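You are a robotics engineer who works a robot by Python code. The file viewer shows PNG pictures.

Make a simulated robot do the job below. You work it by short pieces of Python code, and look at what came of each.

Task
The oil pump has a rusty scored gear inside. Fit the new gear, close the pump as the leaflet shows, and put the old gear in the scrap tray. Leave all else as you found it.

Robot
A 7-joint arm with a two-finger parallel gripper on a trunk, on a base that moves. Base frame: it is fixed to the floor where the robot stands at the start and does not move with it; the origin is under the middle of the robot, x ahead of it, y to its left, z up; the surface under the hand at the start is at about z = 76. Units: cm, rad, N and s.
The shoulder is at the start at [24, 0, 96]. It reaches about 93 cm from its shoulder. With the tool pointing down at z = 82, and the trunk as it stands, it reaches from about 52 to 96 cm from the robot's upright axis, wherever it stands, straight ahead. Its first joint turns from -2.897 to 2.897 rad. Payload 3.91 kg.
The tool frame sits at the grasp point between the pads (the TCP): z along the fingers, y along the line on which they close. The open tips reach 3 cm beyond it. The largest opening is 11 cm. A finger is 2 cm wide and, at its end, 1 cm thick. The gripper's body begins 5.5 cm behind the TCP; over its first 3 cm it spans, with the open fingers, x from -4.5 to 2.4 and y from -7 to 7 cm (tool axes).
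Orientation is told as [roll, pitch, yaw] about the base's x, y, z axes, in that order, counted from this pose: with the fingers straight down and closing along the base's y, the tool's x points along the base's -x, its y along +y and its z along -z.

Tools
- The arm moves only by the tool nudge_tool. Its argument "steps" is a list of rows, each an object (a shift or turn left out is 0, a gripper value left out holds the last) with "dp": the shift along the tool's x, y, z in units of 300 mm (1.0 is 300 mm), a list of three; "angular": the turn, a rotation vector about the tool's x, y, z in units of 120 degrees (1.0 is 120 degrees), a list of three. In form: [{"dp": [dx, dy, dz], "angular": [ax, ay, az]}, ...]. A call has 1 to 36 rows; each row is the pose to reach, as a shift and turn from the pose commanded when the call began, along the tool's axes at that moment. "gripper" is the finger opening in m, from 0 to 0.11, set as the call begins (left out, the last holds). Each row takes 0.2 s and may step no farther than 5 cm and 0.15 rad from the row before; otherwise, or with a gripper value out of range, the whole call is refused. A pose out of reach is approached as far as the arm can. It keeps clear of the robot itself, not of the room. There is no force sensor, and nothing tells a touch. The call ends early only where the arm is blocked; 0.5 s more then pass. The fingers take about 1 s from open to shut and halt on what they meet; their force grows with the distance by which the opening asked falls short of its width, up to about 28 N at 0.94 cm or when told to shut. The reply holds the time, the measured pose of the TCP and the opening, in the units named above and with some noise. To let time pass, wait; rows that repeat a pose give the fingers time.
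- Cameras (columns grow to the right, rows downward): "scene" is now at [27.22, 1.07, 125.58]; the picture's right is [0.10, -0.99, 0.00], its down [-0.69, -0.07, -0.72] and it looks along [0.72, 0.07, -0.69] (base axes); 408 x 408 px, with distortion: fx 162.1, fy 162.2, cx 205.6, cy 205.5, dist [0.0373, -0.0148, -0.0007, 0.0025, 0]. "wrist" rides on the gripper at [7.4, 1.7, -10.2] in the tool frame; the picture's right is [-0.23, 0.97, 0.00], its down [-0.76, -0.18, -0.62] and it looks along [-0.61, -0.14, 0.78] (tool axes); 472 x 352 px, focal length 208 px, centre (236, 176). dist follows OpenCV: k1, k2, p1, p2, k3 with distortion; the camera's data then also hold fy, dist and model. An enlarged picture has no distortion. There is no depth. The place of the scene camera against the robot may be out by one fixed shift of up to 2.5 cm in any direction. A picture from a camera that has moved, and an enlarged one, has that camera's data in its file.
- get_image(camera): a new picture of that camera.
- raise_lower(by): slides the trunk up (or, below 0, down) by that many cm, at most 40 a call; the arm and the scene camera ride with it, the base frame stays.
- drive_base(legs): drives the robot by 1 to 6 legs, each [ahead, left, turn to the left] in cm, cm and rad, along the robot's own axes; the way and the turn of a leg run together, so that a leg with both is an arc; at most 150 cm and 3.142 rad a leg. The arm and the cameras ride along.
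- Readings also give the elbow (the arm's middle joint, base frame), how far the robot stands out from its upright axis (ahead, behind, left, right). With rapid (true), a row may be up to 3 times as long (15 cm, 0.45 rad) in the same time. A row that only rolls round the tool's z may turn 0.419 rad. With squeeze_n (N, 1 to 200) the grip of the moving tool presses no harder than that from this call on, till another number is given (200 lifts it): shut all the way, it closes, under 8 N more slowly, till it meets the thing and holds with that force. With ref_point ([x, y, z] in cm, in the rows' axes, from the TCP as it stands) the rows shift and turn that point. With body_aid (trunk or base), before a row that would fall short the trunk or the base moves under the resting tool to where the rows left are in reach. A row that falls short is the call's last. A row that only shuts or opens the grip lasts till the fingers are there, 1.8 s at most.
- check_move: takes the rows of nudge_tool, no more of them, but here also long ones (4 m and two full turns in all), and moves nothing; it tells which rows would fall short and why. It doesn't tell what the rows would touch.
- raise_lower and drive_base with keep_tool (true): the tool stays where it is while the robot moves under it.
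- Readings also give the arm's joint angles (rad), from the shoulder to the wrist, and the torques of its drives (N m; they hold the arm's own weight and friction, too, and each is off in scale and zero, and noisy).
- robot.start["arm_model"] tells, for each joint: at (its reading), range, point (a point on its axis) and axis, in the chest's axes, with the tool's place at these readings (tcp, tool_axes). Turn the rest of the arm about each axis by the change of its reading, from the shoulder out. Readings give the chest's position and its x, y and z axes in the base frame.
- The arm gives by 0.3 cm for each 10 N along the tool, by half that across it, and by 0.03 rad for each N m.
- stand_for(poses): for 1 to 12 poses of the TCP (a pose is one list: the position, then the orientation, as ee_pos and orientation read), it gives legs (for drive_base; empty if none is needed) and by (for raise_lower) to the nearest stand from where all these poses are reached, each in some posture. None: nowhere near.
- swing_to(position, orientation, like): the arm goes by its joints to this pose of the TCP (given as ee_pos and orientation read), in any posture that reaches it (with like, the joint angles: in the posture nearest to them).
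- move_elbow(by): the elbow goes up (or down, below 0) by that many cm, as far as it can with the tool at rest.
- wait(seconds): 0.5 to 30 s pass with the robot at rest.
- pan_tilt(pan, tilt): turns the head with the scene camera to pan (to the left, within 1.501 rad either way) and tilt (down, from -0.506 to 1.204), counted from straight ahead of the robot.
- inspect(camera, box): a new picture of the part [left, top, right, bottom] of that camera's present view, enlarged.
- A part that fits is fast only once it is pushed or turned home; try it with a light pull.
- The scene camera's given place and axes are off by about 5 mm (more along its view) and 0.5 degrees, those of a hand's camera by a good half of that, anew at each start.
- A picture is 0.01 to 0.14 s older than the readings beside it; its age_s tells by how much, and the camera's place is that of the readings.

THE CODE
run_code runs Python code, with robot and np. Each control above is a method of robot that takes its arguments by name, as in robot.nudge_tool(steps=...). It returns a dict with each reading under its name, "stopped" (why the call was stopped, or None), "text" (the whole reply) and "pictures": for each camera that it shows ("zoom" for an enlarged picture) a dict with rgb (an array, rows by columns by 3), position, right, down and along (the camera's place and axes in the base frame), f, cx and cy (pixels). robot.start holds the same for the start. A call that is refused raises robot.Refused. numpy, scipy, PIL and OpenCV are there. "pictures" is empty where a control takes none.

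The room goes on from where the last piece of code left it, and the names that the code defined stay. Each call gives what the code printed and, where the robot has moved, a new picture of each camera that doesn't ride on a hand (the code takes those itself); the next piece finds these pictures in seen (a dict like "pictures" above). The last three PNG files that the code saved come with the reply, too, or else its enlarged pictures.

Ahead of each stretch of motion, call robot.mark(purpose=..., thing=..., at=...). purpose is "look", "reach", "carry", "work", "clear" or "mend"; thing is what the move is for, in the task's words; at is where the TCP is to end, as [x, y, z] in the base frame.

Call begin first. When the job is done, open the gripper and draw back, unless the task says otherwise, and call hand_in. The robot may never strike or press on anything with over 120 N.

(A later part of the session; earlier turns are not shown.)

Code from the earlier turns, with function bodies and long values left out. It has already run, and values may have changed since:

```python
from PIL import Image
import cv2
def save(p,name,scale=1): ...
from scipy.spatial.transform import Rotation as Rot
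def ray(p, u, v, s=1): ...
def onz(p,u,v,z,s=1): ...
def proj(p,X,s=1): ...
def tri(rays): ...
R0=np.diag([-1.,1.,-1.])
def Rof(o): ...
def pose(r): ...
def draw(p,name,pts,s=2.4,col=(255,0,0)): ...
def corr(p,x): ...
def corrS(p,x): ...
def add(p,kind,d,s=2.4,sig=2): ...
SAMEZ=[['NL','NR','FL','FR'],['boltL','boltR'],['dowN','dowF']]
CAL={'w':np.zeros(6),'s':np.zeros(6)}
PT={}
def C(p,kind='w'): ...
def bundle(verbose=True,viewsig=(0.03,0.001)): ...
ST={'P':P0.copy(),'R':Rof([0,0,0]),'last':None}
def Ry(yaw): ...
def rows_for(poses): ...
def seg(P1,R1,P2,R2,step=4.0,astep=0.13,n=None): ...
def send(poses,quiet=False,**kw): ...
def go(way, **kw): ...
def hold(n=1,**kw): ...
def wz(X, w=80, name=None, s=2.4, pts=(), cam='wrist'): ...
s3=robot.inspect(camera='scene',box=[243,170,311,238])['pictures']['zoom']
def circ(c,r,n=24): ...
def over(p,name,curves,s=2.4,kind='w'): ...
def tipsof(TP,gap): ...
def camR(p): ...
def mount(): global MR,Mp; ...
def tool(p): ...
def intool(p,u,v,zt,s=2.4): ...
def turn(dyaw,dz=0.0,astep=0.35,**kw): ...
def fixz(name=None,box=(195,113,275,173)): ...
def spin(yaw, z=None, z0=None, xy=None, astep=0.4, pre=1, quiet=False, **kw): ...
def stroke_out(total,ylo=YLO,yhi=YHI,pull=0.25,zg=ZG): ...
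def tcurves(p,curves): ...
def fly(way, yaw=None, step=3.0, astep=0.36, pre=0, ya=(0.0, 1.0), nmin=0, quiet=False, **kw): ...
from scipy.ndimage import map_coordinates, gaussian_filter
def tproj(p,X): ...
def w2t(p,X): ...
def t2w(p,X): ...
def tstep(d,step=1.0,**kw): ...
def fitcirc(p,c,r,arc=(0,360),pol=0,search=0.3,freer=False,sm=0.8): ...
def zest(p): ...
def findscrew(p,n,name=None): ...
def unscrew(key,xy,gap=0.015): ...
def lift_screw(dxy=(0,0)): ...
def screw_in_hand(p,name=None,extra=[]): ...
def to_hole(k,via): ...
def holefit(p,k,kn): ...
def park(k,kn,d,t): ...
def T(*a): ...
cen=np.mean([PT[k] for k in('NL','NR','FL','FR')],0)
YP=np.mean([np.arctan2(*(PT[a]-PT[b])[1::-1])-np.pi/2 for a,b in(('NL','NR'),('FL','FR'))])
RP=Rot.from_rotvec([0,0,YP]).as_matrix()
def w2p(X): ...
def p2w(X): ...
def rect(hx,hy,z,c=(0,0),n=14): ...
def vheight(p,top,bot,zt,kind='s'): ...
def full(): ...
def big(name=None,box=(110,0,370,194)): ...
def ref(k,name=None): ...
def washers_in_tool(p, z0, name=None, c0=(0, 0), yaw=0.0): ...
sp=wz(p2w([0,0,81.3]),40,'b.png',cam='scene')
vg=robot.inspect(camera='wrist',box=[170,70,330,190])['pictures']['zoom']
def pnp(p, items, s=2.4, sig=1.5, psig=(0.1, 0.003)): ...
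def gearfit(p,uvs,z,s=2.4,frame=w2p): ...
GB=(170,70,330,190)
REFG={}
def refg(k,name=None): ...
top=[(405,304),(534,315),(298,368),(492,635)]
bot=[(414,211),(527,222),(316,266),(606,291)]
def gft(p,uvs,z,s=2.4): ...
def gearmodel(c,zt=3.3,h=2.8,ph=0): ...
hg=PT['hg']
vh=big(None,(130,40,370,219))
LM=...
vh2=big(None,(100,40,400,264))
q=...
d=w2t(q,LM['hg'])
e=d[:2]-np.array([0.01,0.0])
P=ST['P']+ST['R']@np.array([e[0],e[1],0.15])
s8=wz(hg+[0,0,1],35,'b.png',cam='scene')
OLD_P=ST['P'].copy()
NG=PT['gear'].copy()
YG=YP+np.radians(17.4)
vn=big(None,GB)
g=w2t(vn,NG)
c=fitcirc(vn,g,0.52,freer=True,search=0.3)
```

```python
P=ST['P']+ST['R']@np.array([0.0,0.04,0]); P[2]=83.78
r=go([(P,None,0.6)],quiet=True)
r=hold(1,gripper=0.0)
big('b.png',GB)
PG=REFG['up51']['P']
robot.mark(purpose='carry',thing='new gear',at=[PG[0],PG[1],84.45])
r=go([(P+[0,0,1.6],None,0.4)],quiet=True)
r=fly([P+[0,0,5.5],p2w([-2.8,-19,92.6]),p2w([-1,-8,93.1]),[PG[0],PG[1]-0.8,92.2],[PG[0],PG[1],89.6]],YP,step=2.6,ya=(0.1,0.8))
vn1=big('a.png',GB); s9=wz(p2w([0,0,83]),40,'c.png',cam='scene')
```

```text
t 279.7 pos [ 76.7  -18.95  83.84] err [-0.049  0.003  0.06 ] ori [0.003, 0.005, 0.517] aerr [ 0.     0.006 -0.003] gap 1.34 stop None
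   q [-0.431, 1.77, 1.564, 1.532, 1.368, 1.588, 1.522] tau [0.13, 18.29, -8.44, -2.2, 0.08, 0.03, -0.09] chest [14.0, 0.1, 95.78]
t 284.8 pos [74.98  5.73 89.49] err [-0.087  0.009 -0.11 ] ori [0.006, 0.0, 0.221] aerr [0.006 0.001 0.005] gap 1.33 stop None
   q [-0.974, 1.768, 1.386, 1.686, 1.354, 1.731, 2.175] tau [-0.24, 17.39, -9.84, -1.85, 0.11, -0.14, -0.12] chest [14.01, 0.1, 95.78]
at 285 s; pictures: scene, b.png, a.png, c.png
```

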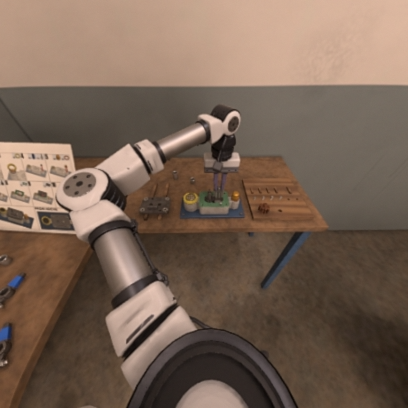

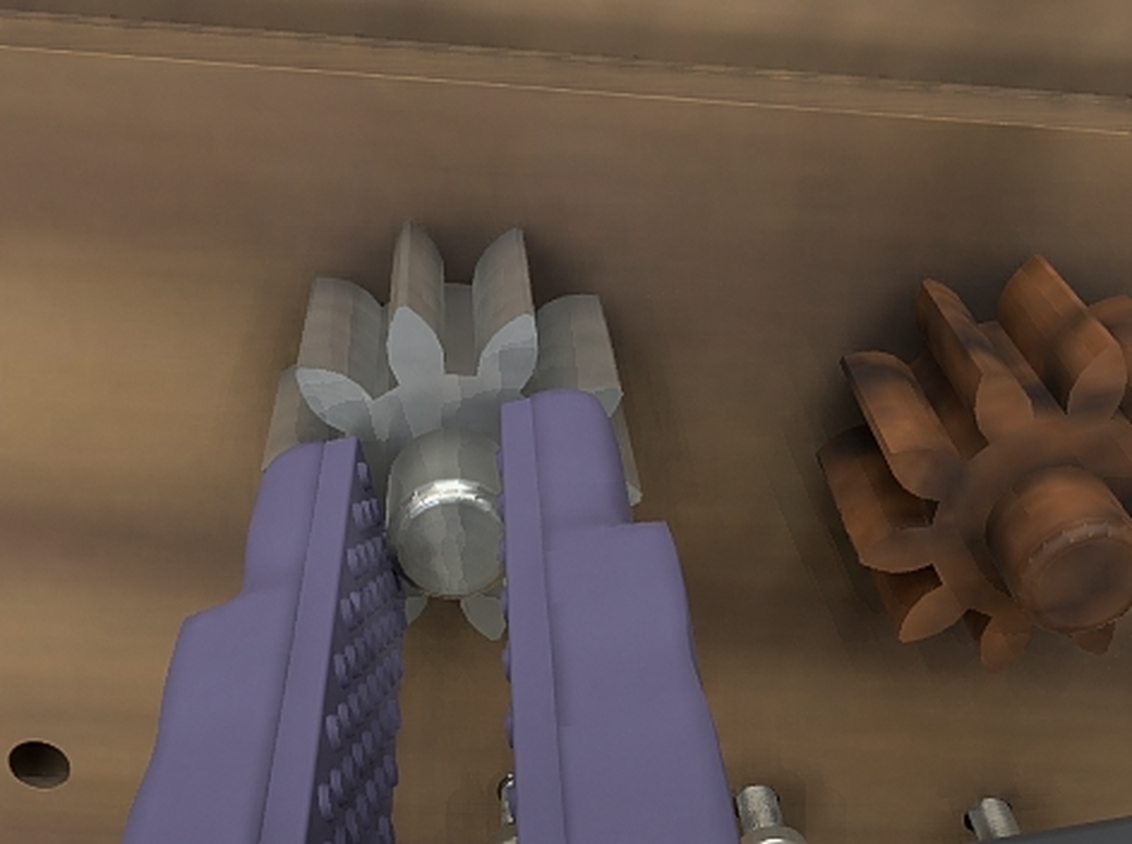

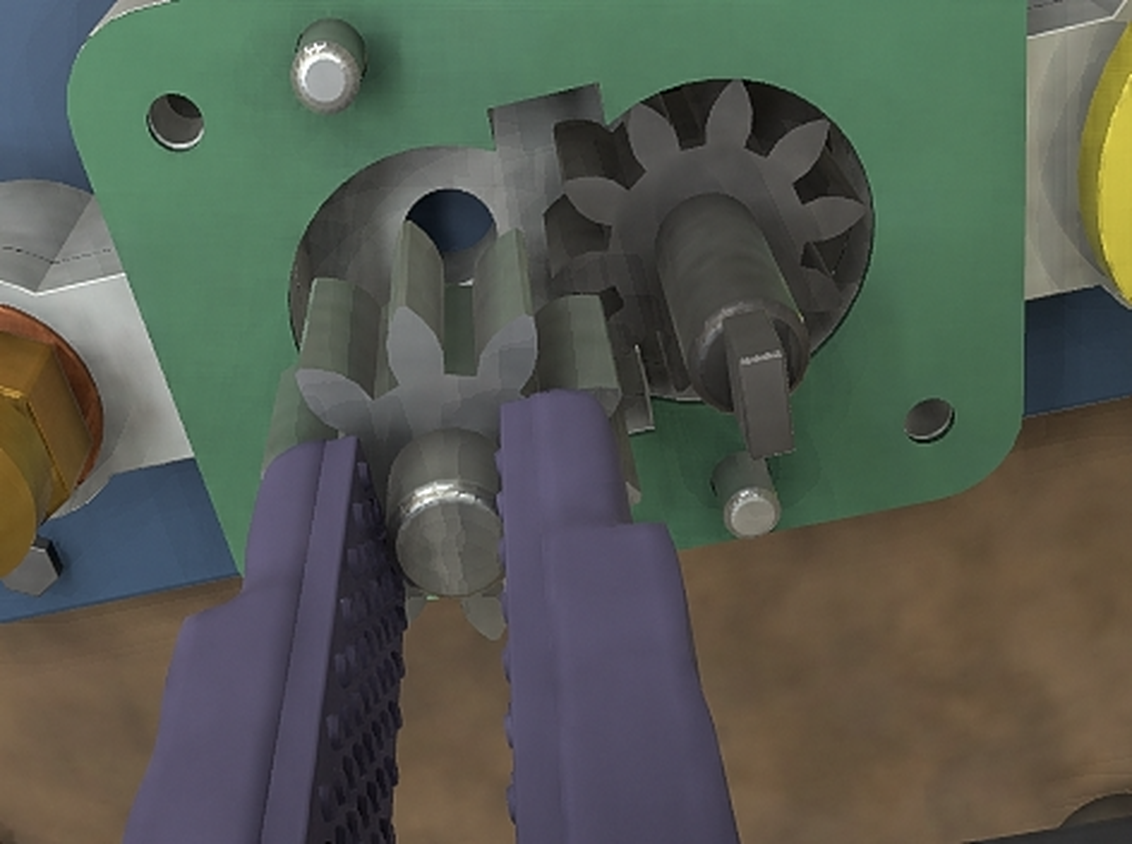

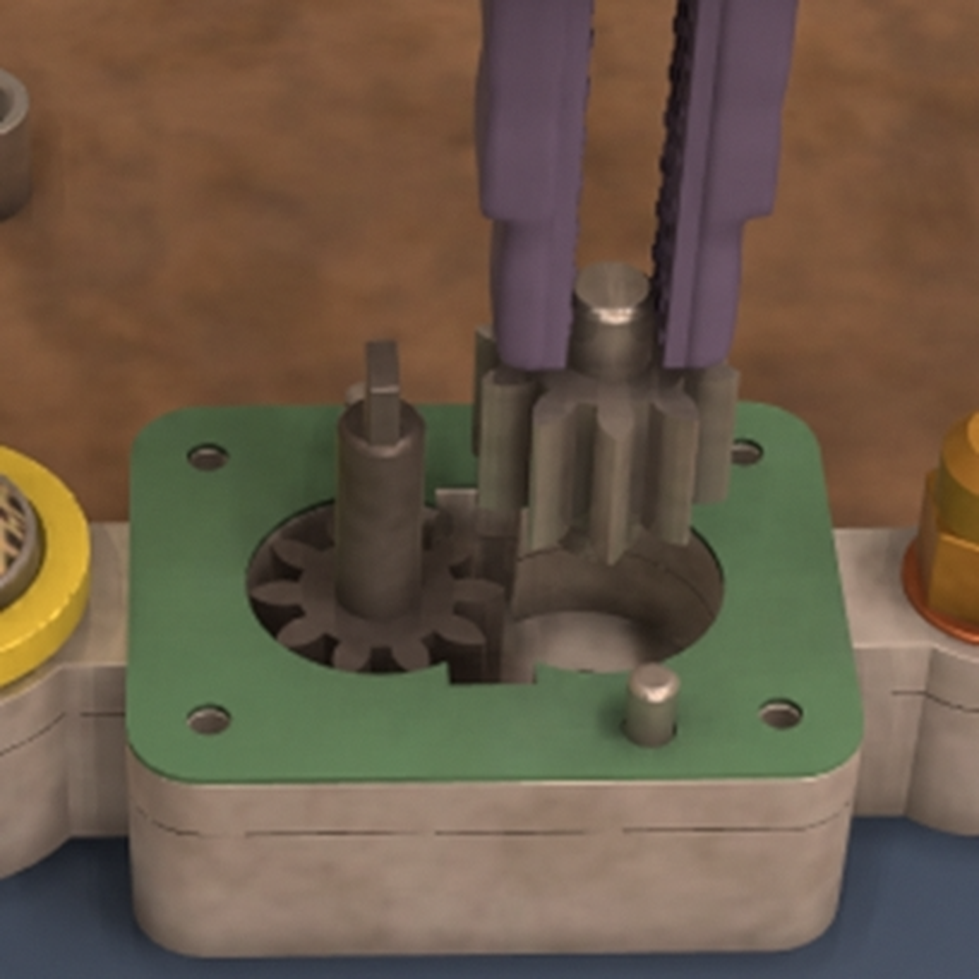

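```python
topn=[(403,307),(531,316),(297,371),(496,640)]; botn=[(409,220),(519,228),(314,279),(598,295)]
for nm,p,t_,b_ in (('old',REFG['up51']['a'],top,bot),('new',vn1,topn,botn)): print(nm,gft(p,t_,3.35),gft(p,b_,6.1))
# landmarks of the open pump from the five pictures with the old gear
def greencirc(p,X,r,arc=(0,360),search=0.3):
    rgb=np.asarray(p['rgb'],float); q=dict(p); m=np.clip((rgb[...,1]-0.5*(rgb[...,0]+rgb[...,2]))/(rgb.mean(2)+10)*600,0,200); q['rgb']=np.dstack([m]*3)
    c=fitcirc(q,w2t(p,X),r,arc=arc,pol=1,search=search,freer=True); return (tproj(p,c[0])[0]+0.5)*2.4-0.5,c[1],c[2]
GL={'gNR':(p2w([-3.1,-4.5,81.3]),0.33,(0,360)),'gFL':(p2w([3.1,4.5,81.3]),0.33,(0,360)),'gNL':(p2w([-3.1,4.5,81.3]),0.33,(0,360)),'pD':(p2w([0,1.76,81.3]),2.15,(-35,130)),'pI':(p2w([0,-1.76,81.3]),2.15,(-100,25))}
man={'grip':{'dowN':(289,236),'dowF':(824,738)},'up09':{'dowN':(294,194),'dowF':(814,690)},'up35':{'dowN':(315,106),'dowF':(777,565)},'up51':{'dowN':(330,75),'dowF':(756,510)}}
for k in REFG:
    p=REFG[k]['a']; d={}
    for nme,(X,rr,arc) in GL.items():
        u,v=proj(C(p),X,2.4)
        if v<25: continue
        uv,r_,sc=greencirc(p,X,rr,arc); d[nme]=uv; print(k,nme,np.round(uv,1),r_,sc)
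    add(p,'w',d,sig=1.5); add(p,'w',man[k])
add(vg,'w',{'gNR':(150,210),'gFL':(1018,537),'dowN':(322,169),'dowF':(815,650)})
add(sp,'s',{'gNR':(781,640),'gFL':(208,383),'gNL':(208,646),'dowN':(654,604)},sig=3)
SAMEZ.append(['gNR','gFL','gNL','pD','pI'])
bundle(False,viewsig=(0.07,0.002)); print(CAL)
for k in ('gNR','gFL','gNL','pD','pI','dowN','dowF','NR','FL','NL','FR','wNR'): print(k,w2p(PT[k]))
```

```text
old (array([0.04 , 0.005]), np.float64(0.2), np.float64(0.086)) (array([ 0.01 , -0.004]), np.float64(0.5), np.float64(0.033))
new (array([0.007, 0.005]), np.float64(-0.6), np.float64(0.041)) (array([-0.079, -0.049]), np.float64(-1.1), np.float64(0.036))
grip gNR [103.4 274.2] 0.298 0.692
grip gFL [1047.6  617.5] 0.282 0.546
grip gNL [1058.4   47. ] 0.306 0.69
grip pD [779.9 427.9] 2.078 0.692
grip pI [454.6 498.2] 2.098 0.702
up09 gNR [115.  236.6] 0.298 0.666
up09 gFL [1027.9  574.5] 0.282 0.556
up09 gNL [1031.7   13.3] 0.318 0.495
up09 pD [767.6 386.8] 2.078 0.691
up09 pI [452.3 454.8] 2.078 0.693
up35 gNR [157.  151.2] 0.298 0.653
up35 gFL [966.6 463.1] 0.286 0.564
up35 pD [731.8 287.2] 2.078 0.688
up35 pI [455.4 352. ] 2.138 0.547
up51 gNR [181.6 118.4] 0.294 0.634
up51 gFL [934.2 413.7] 0.282 0.555
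up51 pD [712.9 247. ] 2.078 0.66
up51 pI [455.9 305.9] 2.098 0.584
{'w': array([ 0.274,  0.241, -0.374, -0.001,  0.002, -0.002]), 's': array([ 1.017, -0.662,  0.433, -0.002,  0.002, -0.004])}
gNR [-3.052 -4.441 81.021]
gFL [ 3.142  4.602 81.021]
gNL [-3.089  4.595 81.021]
pD [ 0.063  1.837 81.022]
pI [ 0.097 -1.663 81.022]
dowN [-3.375 -2.345 82.155]
dowF [ 3.424  1.863 82.152]
NR [-3.087 -4.444 82.883]
FL [ 3.098  4.567 82.882]
NL [-3.094  4.562 82.882]
FR [ 3.106 -4.438 82.882]
wNR [-3.112 -4.442 82.468]
at 285 s; pictures: none, as the robot has not moved
```

```python
GL={k:(PT[k],{'g':0.29,'p':2.085}[k[0]],GL[k][2]) for k in GL}
def autopnp(p,extra=[]):
    it=[]
    for nme,(X,rr,arc) in GL.items():
        u,v=proj(C(p),X,2.4)
        if v<35 or (nme=='pI' and False): continue
        uv,r_,sc=greencirc(p,X,rr,arc)
        if sc>0.5 and nme[0]=='g' or (nme=='pD' and sc>0.5): it.append((X,uv))
    return pnp(p,it+extra)
cs=[]
for k in ('grip','up09','up35'):
    q=autopnp(REFG[k]['a'],[(PT[n_],uv) for n_,uv in man[k].items()]); X=t2w(q,[0.02,0,5]); print(k,w2p(X),tool(q)[0]-REFG[k]['P']); cs.append(X)
PC=np.mean(cs[:2],0); PC[2]=81.1
q=autopnp(vn1,[(PT['dowN'],(323,80)),(PT['dowF'],(751,515))]); Pq,Rq=tool(q)
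ta=np.array([0.007,0.005,3.35]); ba=np.array([-0.079,-0.049,6.1]); ax=(ba-ta)/np.linalg.norm(ba-ta)
print('bottom now',w2p(t2w(q,ba)),'top',w2p(t2w(q,ta)),'pocket',w2p(PC),'tool',Pq-ST['P'],Rot.from_matrix(Rq@ST['R'].T).as_rotvec())
aw=Rq@ax; rv=np.cross(aw,[0,0,-1]); print('tilt fix',rv)
```

```text
pnp shift [-0.001 -0.034  0.052 -0.    -0.002  0.001] res [ 0.7 -0.3 -0.7 -0.7 -0.1 -1.  -3.   3.   0.1 -1.2  3.1  0.7]
grip [-0.063 -1.658 79.453] [-0.105 -0.055  0.003]
pnp shift [ 0.062 -0.138  0.036  0.    -0.001 -0.001] res [ 0.3 -1.1  0.7 -1.4 -2.7  2.9  0.1 -0.5  1.2  0.5]
up09 [ 0.048 -1.671 80.209] [ 0.011 -0.042 -0.141]
pnp shift [ 0.016 -0.065 -0.062 -0.     0.    -0.002] res [ 0.2 -1.   0.9 -0.9 -1.1  1.4  0.5  0.2 -0.7  0.1]
up35 [ 0.084 -1.665 82.909] [ 0.051 -0.026 -0.091]
pnp shift [ 0.03  -0.025 -0.036 -0.     0.    -0.   ] res [-0.1 -0.6  0.7 -1.  -0.7  1.6  0.4  0.2 -0.5 -0.3]
bottom now [ 0.053 -1.627 83.396] top [-0.032 -1.588 86.147] pocket [-0.007 -1.665 81.1  ] tool [-0.087  0.    -0.103] [0.005 0.001 0.005]
tilt fix [0.007 0.033 0.   ]
at 285 s; pictures: none, as the robot has not moved
```

```python
PC=p2w([0.02,-1.665,81.1])
ta=np.array([0.0,0.005,3.35]); ba=ta+np.array([-0.062,-0.048,2.75]); ax=(ba-ta)/np.linalg.norm(ba-ta)
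rv=np.cross(Rq@ax,[0,0,-1])+np.array([0,0,-0.024]); print(rv)
D=Rot.from_rotvec(rv).as_matrix()
Rn=D@ST['R']; Pact=np.array([PC[0],PC[1],81.5])-D@Rq@ba
Pn=Pact-0.7*(Pq-ST['P']); print(Pn,ST['P'])
r=go([(Pn,Rn,0.6)])
vn2=big('a.png',GB); s9=wz(p2w([0,0,83]),40,'c.png',cam='scene')
def tmatch(pref,uv,p,guess,w=26,sr=40):
    A=cv2.resize(np.asarray(pref['rgb']).astype(np.uint8),None,fx=2.4,fy=2.4,interpolation=cv2.INTER_CUBIC); B=cv2.resize(np.asarray(p['rgb']).astype(np.uint8),None,fx=2.4,fy=2.4,interpolation=cv2.INTER_CUBIC)
    u,v=map(int,np.round(uv)); gu,gv=map(int,np.round(guess)); Tm=A[max(v-w,0):v+w,u-w:u+w]; oy=v-max(v-w,0)
    y0=max(gv-w-sr,0); x0=max(gu-w-sr,0); res=cv2.matchTemplate(B[y0:gv+w+sr,x0:gu+w+sr],Tm,cv2.TM_CCOEFF_NORMED); _,m,_,loc=cv2.minMaxLoc(res)
    return np.array([x0+loc[0]+w,y0+loc[1]+oy],float),m
def gearpnp(p):
    ex=[]
    for n_ in ('dowN','dowF'):
        uv,m=tmatch(REFG['up35']['a'],man['up35'][n_],p,proj(C(p),PT[n_],2.4)); print(n_,uv,round(m,2))
        if m>0.7: ex.append((PT[n_],uv))
    return autopnp(p,ex)
q=gearpnp(vn2); Pq,Rq=tool(q)
print('bottom now',w2p(t2w(q,ba)),'top',w2p(t2w(q,ta)),'pocket',w2p(PC),'tool',Pq-ST['P'])
```

```text
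[ 0.007  0.024 -0.024]
[75.183  5.633 87.672] [75.067  5.721 89.6  ]
t 285.9 pos [75.2   5.6  87.61] err [ 0.017 -0.033 -0.062] ori [0.013, 0.019, 0.19] aerr [ 0.002 -0.003 -0.002] gap 1.33 stop None
   q [-0.962, 1.745, 1.415, 1.682, 1.372, 1.724, 2.203] tau [-0.21, 17.98, -10.23, -1.75, 0.16, 0.08, -0.06] chest [14.02, 0.1, 95.78]
dowN [309. 123.] 0.97
dowF [787. 574.] 0.93
pnp shift [ 0.068 -0.062  0.008 -0.    -0.    -0.001] res [-0.  -1.   0.3 -1.5 -0.5  1.9  0.2  0.2 -0.1  0.5]
bottom now [ 0.076 -1.706 81.538] top [ 0.066 -1.695 84.289] pocket [ 0.02  -1.665 81.1  ] tool [-0.023 -0.011 -0.034]
at 286 s; pictures: scene, a.png, c.png
```

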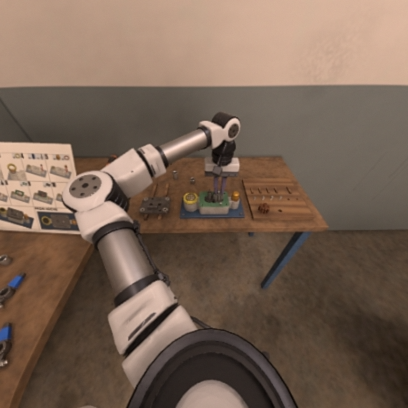

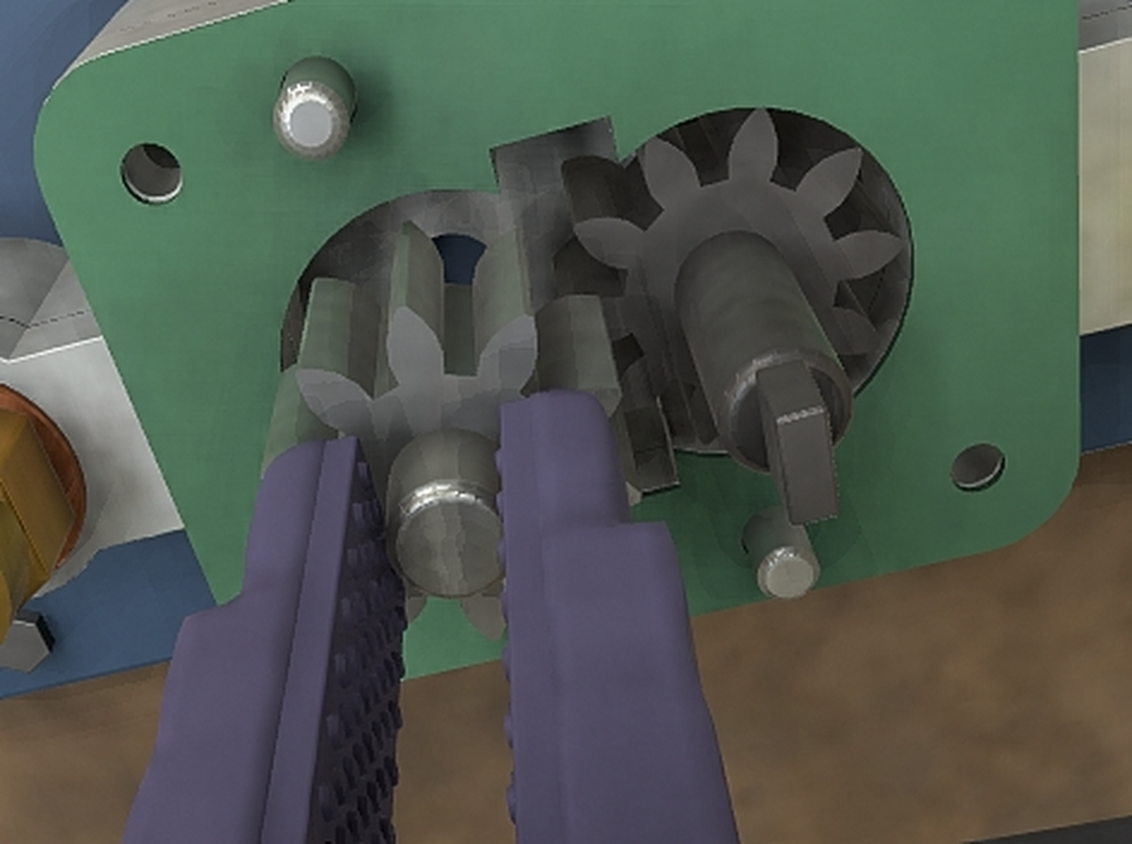

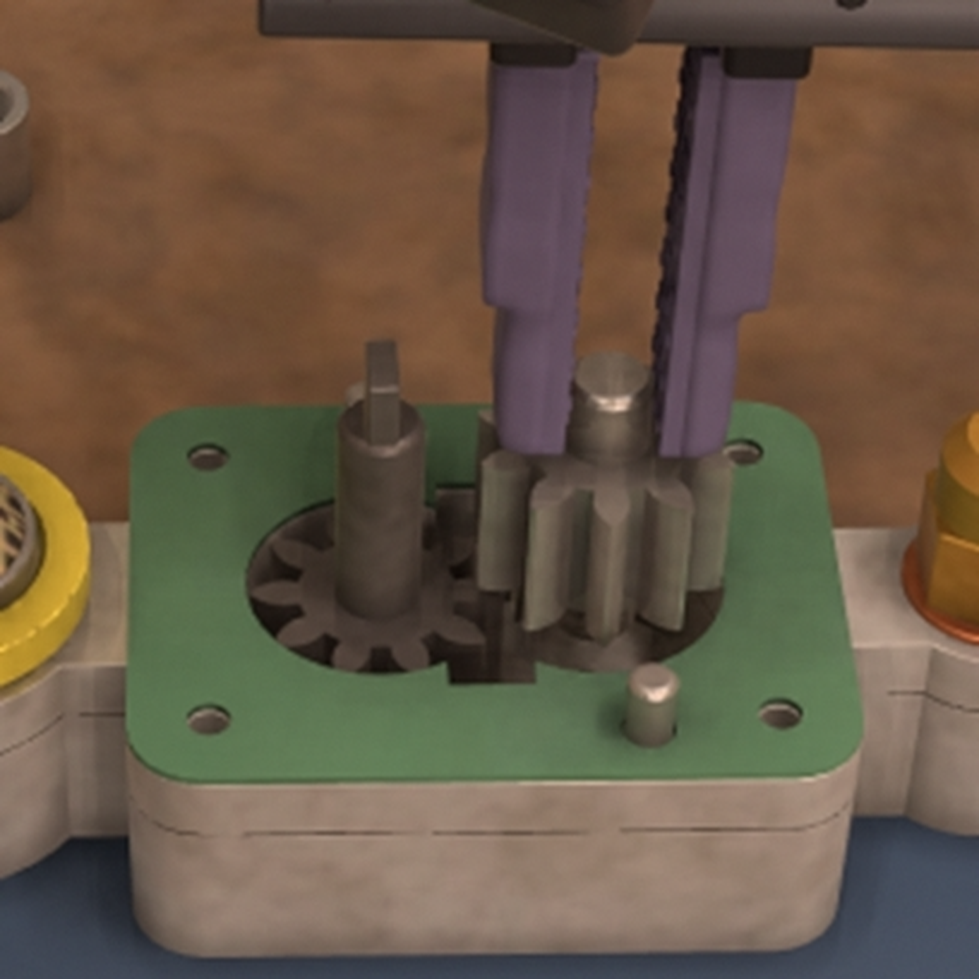

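```python
P=ST['P']+RP@np.array([-0.045,0.035,-0.1])
r=go([(P,None,1),(P-[0,0,0.75],None,0.15)])
vn3=big('a.png',GB); s9=wz(p2w([0,0,83]),40,'c.png',cam='scene')
q=gearpnp(vn3); Pq,Rq=tool(q)
print('bottom now',w2p(t2w(q,ba)),'top',w2p(t2w(q,ta)),'pocket',w2p(PC),'tool',Pq-ST['P'])
```

```text
t 287.4 pos [75.15  5.46 86.77] err [ 0.018 -0.197 -0.052] ori [0.015, 0.021, 0.192] aerr [ 0.004 -0.001 -0.   ] gap 1.33 stop None
   q [-0.962, 1.737, 1.428, 1.689, 1.381, 1.717, 2.199] tau [1.74, 17.95, -10.0, -1.4, 0.19, -0.7, -0.13] chest [14.0, 0.11, 95.78]
dowN [306. 148.] 0.95
dowF [800. 610.] 0.89
pnp shift [ 0.038  0.082  0.049  0.002  0.001 -0.001] res [ 0.1 -2.2  1.6 -2.1 -0.6  1.9  0.3  1.3 -1.3  1. ]
bottom now [ 0.011 -1.707 80.762] top [ 0.009 -1.704 83.514] pocket [ 0.02  -1.665 81.1  ] tool [-0.016 -0.063  0.04 ]
at 287 s; pictures: scene, a.png, c.png
```

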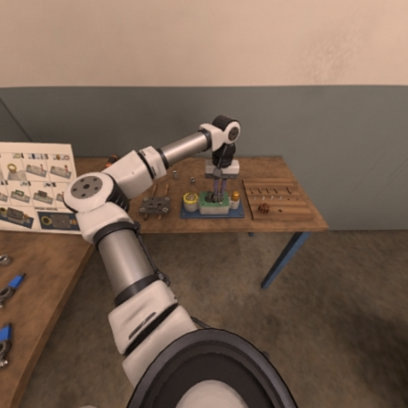

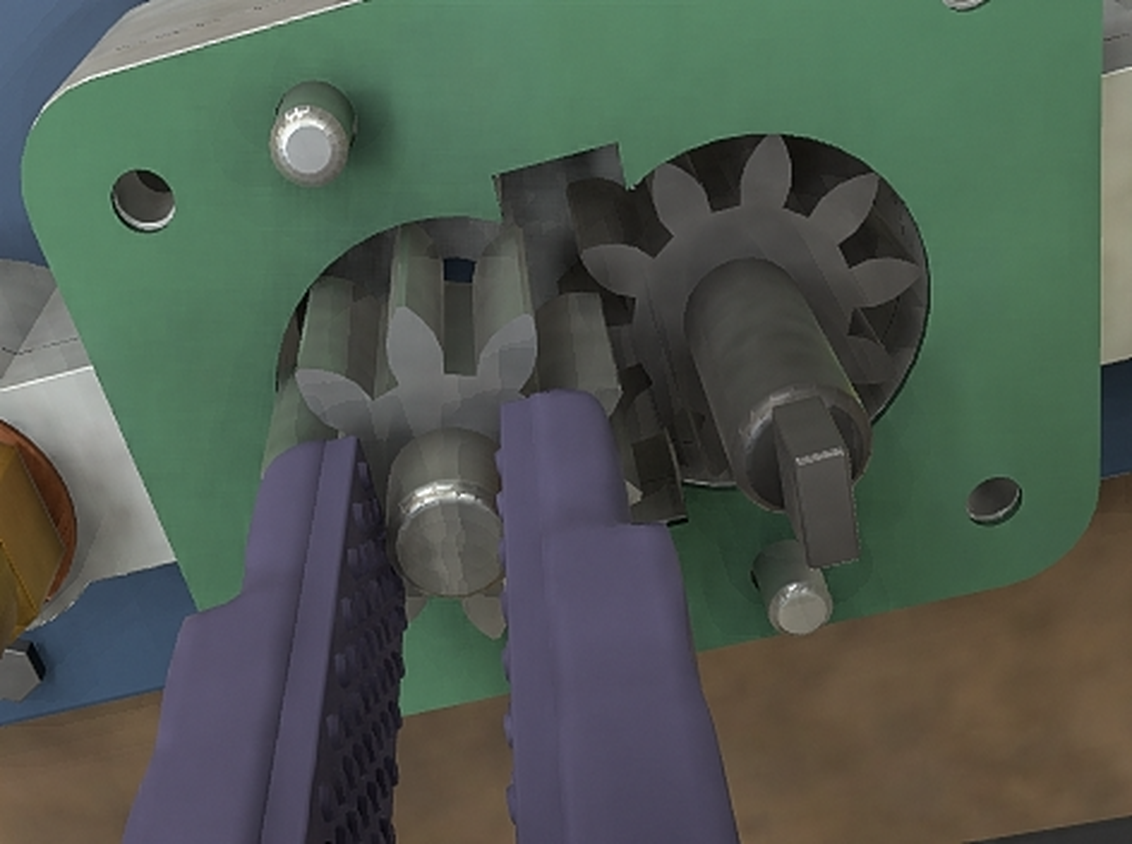

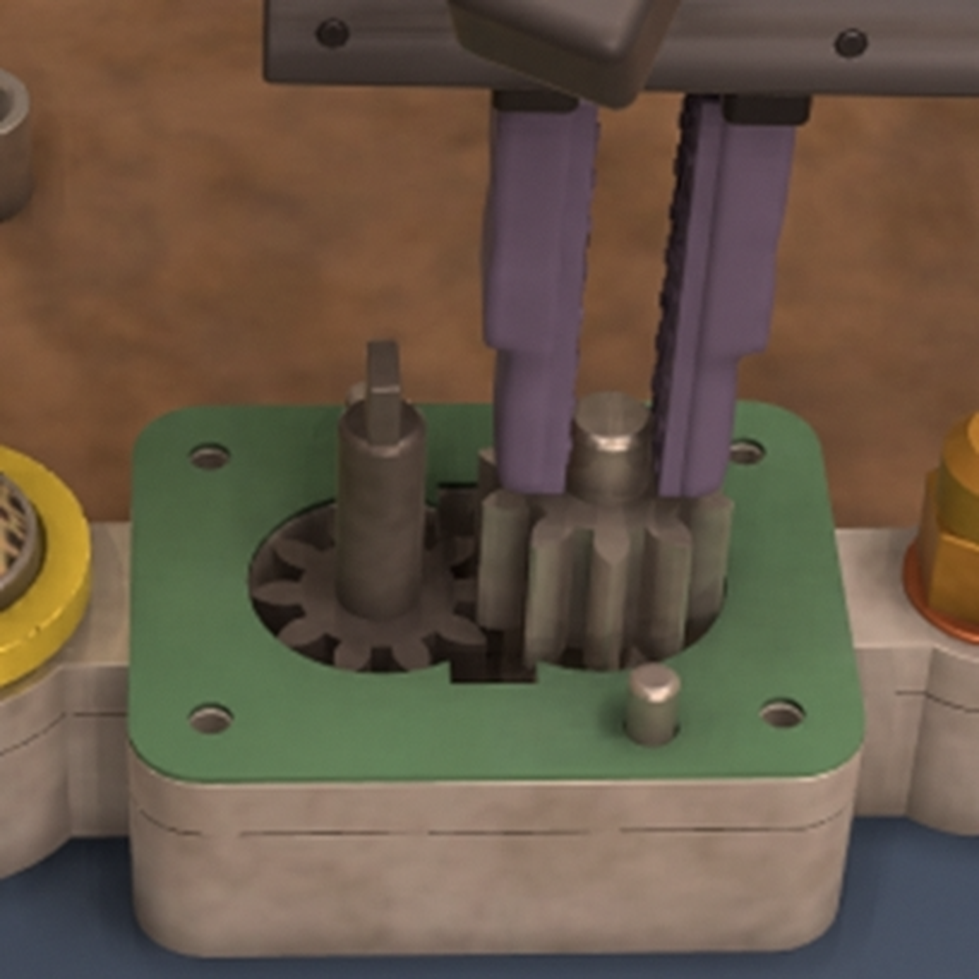

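```python
robot.mark(purpose='work',thing='new gear',at=[ST['P'][0],ST['P'][1],84.3])
P=ST['P']+RP@np.array([0,-0.025,0])
r=go([([P[0],P[1],85.9],None,0.3),([P[0],P[1],85.1],None,0.16)])
vn4=big('b.png',GB)
if r['ee_pos'][2]-ST['P'][2]<0.25 and r['joint torques'][1]>14:
    r=go([([P[0],P[1],84.2],None,0.2)])
vn5=big('a.png',GB); s9=wz(p2w([0,0,83]),40,'c.png',cam='scene')
```

```text
t 289.5 pos [75.08  5.53 85.14] err [-0.057 -0.103  0.04 ] ori [0.013, 0.021, 0.192] aerr [ 0.002 -0.001 -0.   ] gap 1.32 stop None
   q [-0.967, 1.714, 1.45, 1.705, 1.403, 1.693, 2.196] tau [2.13, 17.57, -9.44, -1.99, 0.13, -0.96, -0.1] chest [14.02, 0.11, 95.76]
t 290.8 pos [75.01  5.57 84.5 ] err [-0.127 -0.063  0.3  ] ori [0.012, 0.016, 0.189] aerr [ 0.002 -0.006 -0.003] gap 1.32 stop None
   q [-0.97, 1.705, 1.457, 1.714, 1.415, 1.682, 2.194] tau [0.3, 14.85, -6.76, -1.37, 0.3, -0.59, -0.2] chest [13.95, 0.0, 95.89]
at 291 s; pictures: scene, b.png, a.png, c.png
```

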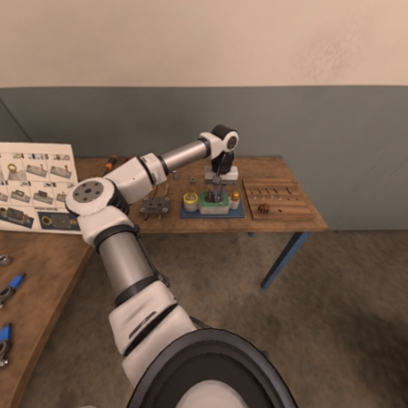

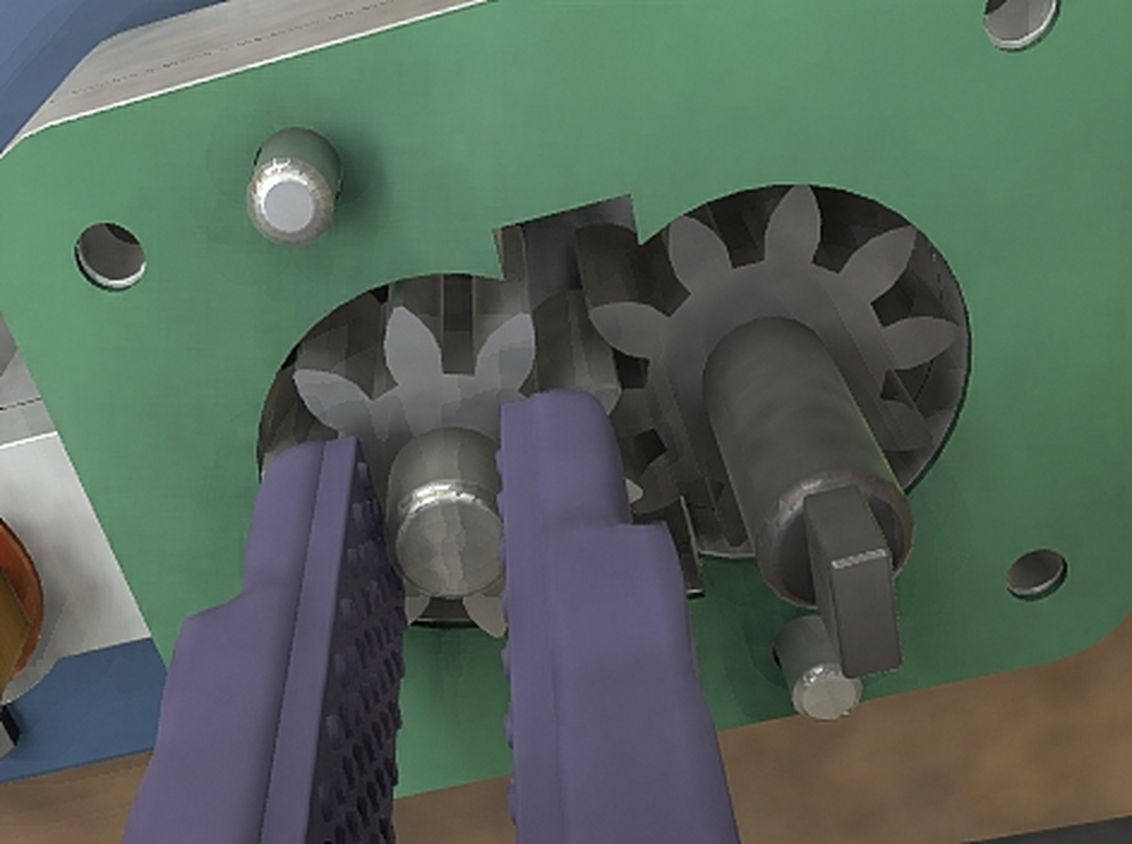

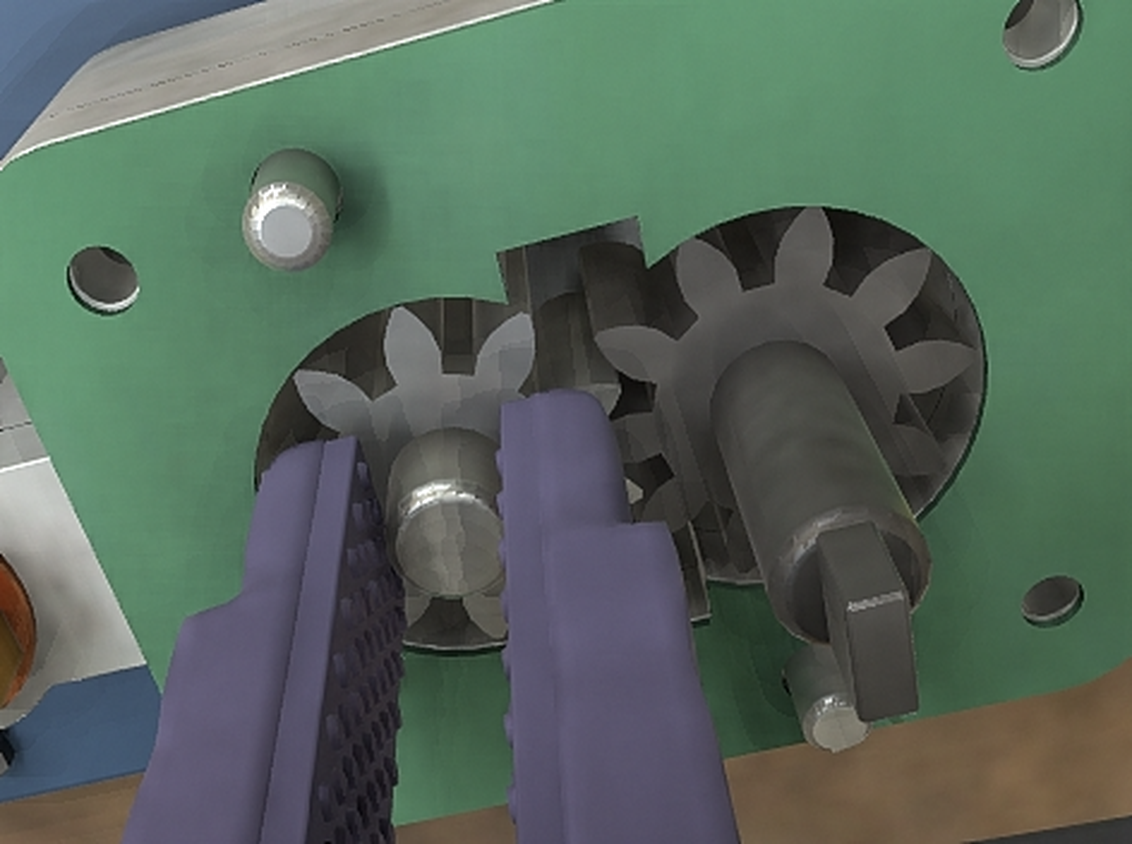

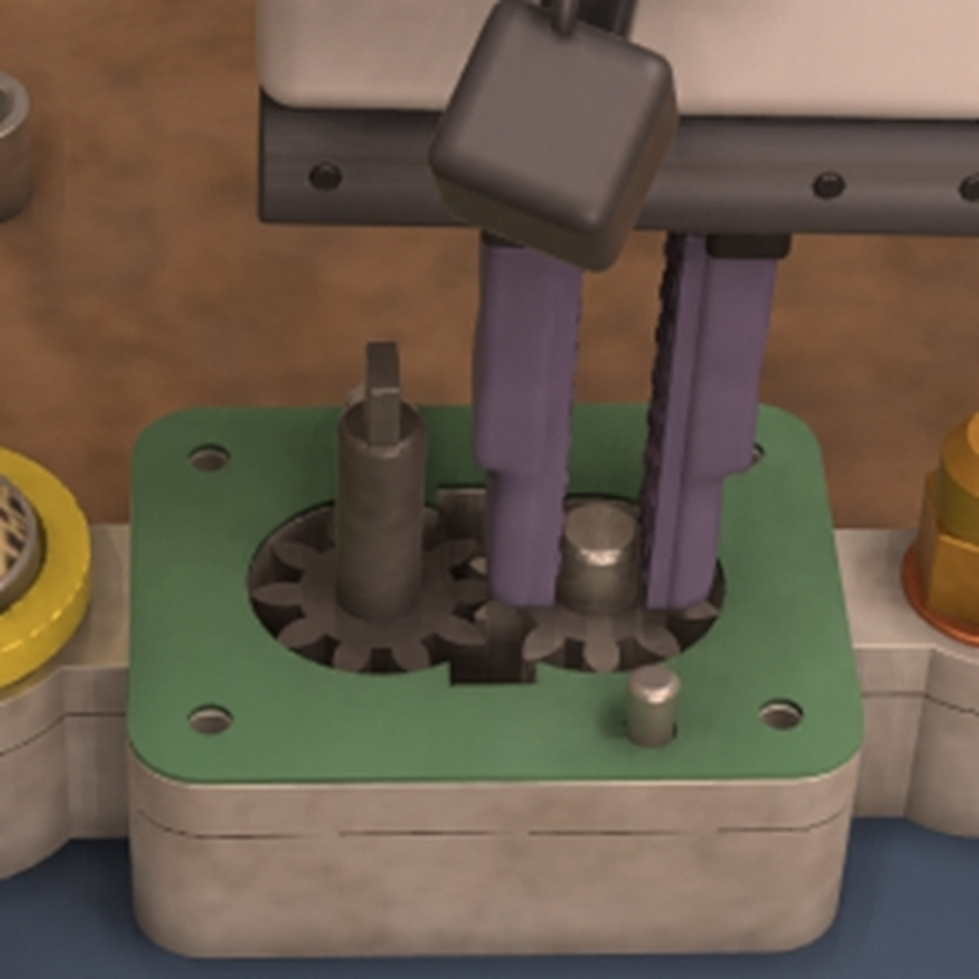

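```python
P=ST['P'].copy()
r=go([([P[0],P[1],83.85],None,0.18)])
vp=big('b.png',GB)
r=go([([P[0],P[1],84.78],None,0.31)])
vq=big('a.png',GB)
for p in (vn5,vp,vq): print(tmatch(vn5,(286,231),p,(286,231)),tmatch(vn5,(400,320),p,(400,320)))
```

```text
t 291.4 pos [74.98  5.59 84.48] err [-0.157 -0.043  0.63 ] ori [0.012, 0.017, 0.189] aerr [ 0.001 -0.005 -0.003] gap 1.32 stop None
   q [-0.97, 1.703, 1.459, 1.712, 1.415, 1.682, 2.196] tau [0.59, 12.31, -3.99, -1.67, 0.65, -1.19, -0.1] chest [13.88, -0.08, 95.82]
t 292.3 pos [75.13  5.59 84.66] err [-0.007 -0.043 -0.12 ] ori [0.016, 0.022, 0.191] aerr [ 0.004  0.    -0.001] gap 1.32 stop None
   q [-0.965, 1.71, 1.457, 1.705, 1.408, 1.689, 2.194] tau [1.72, 18.18, -10.87, -2.43, 0.4, -0.96, -0.08] chest [14.1, 0.08, 95.89]
(array([286., 231.]), 0.9999971389770508) (array([400., 320.]), 1.0)
(array([285., 237.]), 0.9716000556945801) (array([400., 322.]), 0.8880844116210938)
(array([288., 222.]), 0.984085202217102) (array([398., 320.]), 0.843047022819519)
at 292 s; pictures: scene, b.png, a.png
```

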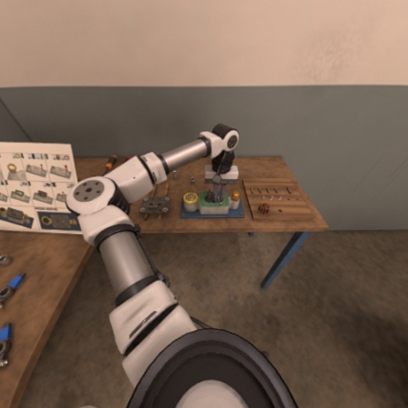

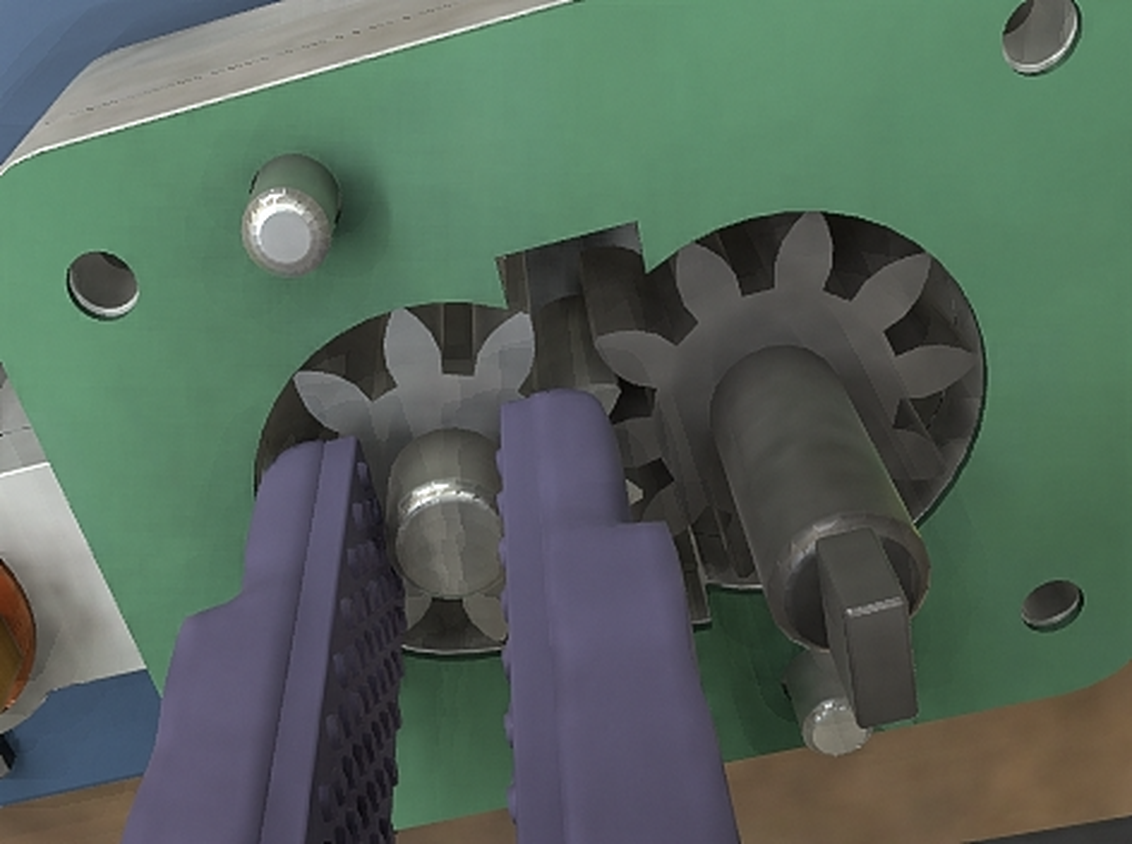

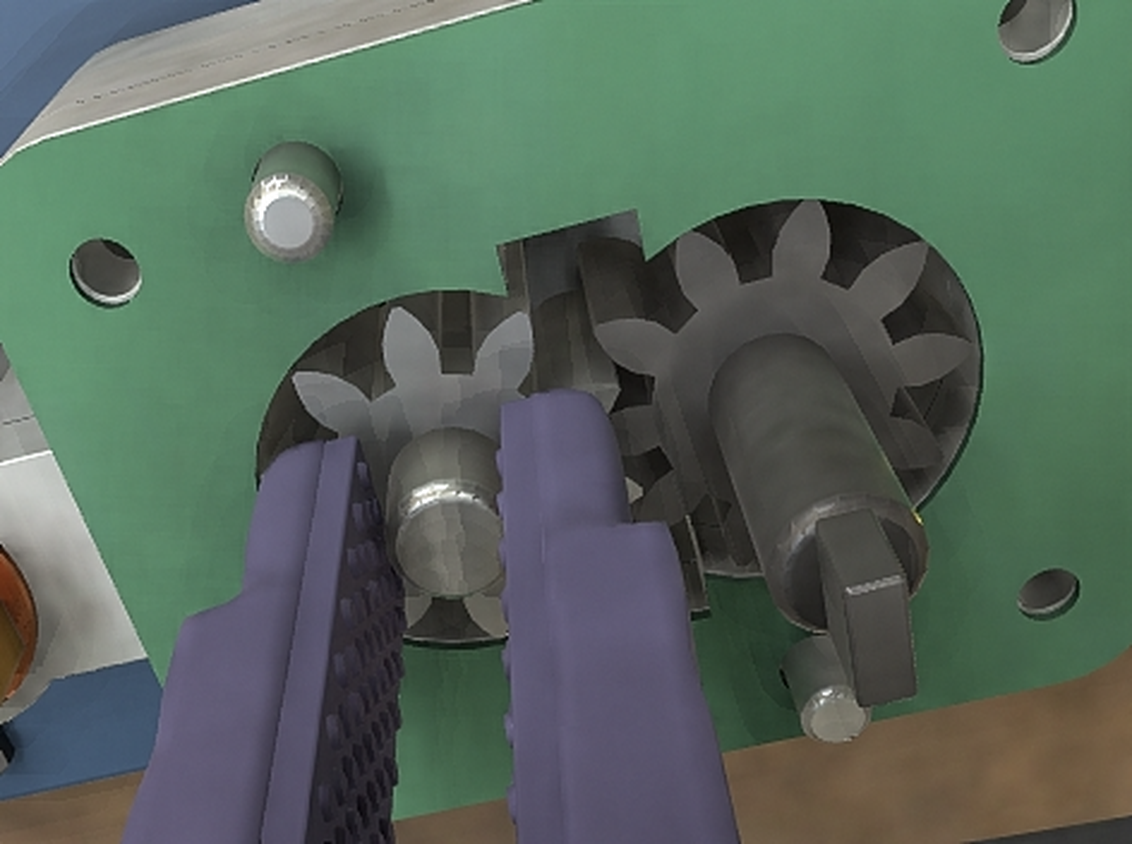

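```python
def dowpose(p):
    it=[]
    for n_ in ('dowN','dowF'):
        best=max((tmatch(REFG[k]['a'],man[k][n_],p,proj(C(p),PT[n_],2.4)) for k in man),key=lambda x:x[1]); it.append((PT[n_],best[0]))
    return it
def rect_view(p,z,half=4.4,n=880):
    xs=np.linspace(-half,half,n); Y,X=np.meshgrid(-xs,-xs[n//4-20:3*n//4+20]); W=np.stack([X,Y,np.full_like(X,z)],-1)@RP.T+cen
    q=C(p); d=W-q['position']; zc=d@q['along']; u=q['cx']+q['f']*(d@q['right'])/zc; v=q['cy']+q['f']*(d@q['down'])/zc
    return cv2.remap(np.asarray(p['rgb']).astype(np.uint8),u.astype(np.float32),v.astype(np.float32),cv2.INTER_CUBIC)
import io,contextlib
pics={'grip':REFG['grip']['a'],'up09':REFG['up09']['a'],'up51':REFG['up51']['a'],'vn2':vn2,'vn3':vn3,'vn4':vn4,'vn5':vn5,'vp':vp,'vq':vq}
ims=[]
for k,p in pics.items():
    with contextlib.redirect_stdout(io.StringIO()): q=autopnp(p,dowpose(p))
    im=rect_view(q,81.08); g=im.astype(float).mean(2); n=880; sc=n/8.8
    # phase of the drive gear from a ring at 1.75 cm on its near half
    a=np.radians(np.arange(100,250,0.25)); out=[]
    for cy,aa in ((1.83,a),):
        ring=np.mean([map_coordinates(g,[(-(0.02+rr*np.cos(aa)))*sc+(n//4+20),-(cy+rr*np.sin(aa))*sc+n/2],order=1) for rr in(1.6,1.7,1.8)],0)
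        m=(aa>=np.radians(108))&(aa<np.radians(216)); out.append(np.degrees(np.angle((ring[m]-ring[m].mean())@np.exp(10j*aa[m])))/10%36)
    print(k,np.round(out,2),'hand yaw',round(np.degrees(Rot.from_matrix(tool(q)[1]@R0.T).as_euler('xyz')[2]-YP),2),'z',round(tool(q)[0][2],2))
    if k in('grip','vn3','vp','vq'): ims.append(np.clip(im*1.7,0,255).astype(np.uint8))
Image.fromarray(np.vstack([np.hstack(ims[:2]),np.hstack(ims[2:])])).save('a.png')
```

```text
grip [19.96] hand yaw 0.13 z 84.45
up09 [20.16] hand yaw 0.07 z 85.21
up51 [19.96] hand yaw 0.11 z 89.57
vn2 [19.84] hand yaw -1.43 z 87.64
vn3 [19.73] hand yaw -1.33 z 86.86
vn4 [19.75] hand yaw -1.31 z 85.09
vn5 [19.68] hand yaw -1.34 z 84.57
vp [19.91] hand yaw -1.42 z 84.53
vq [19.88] hand yaw -1.31 z 84.68
at 292 s; pictures: a.png
```

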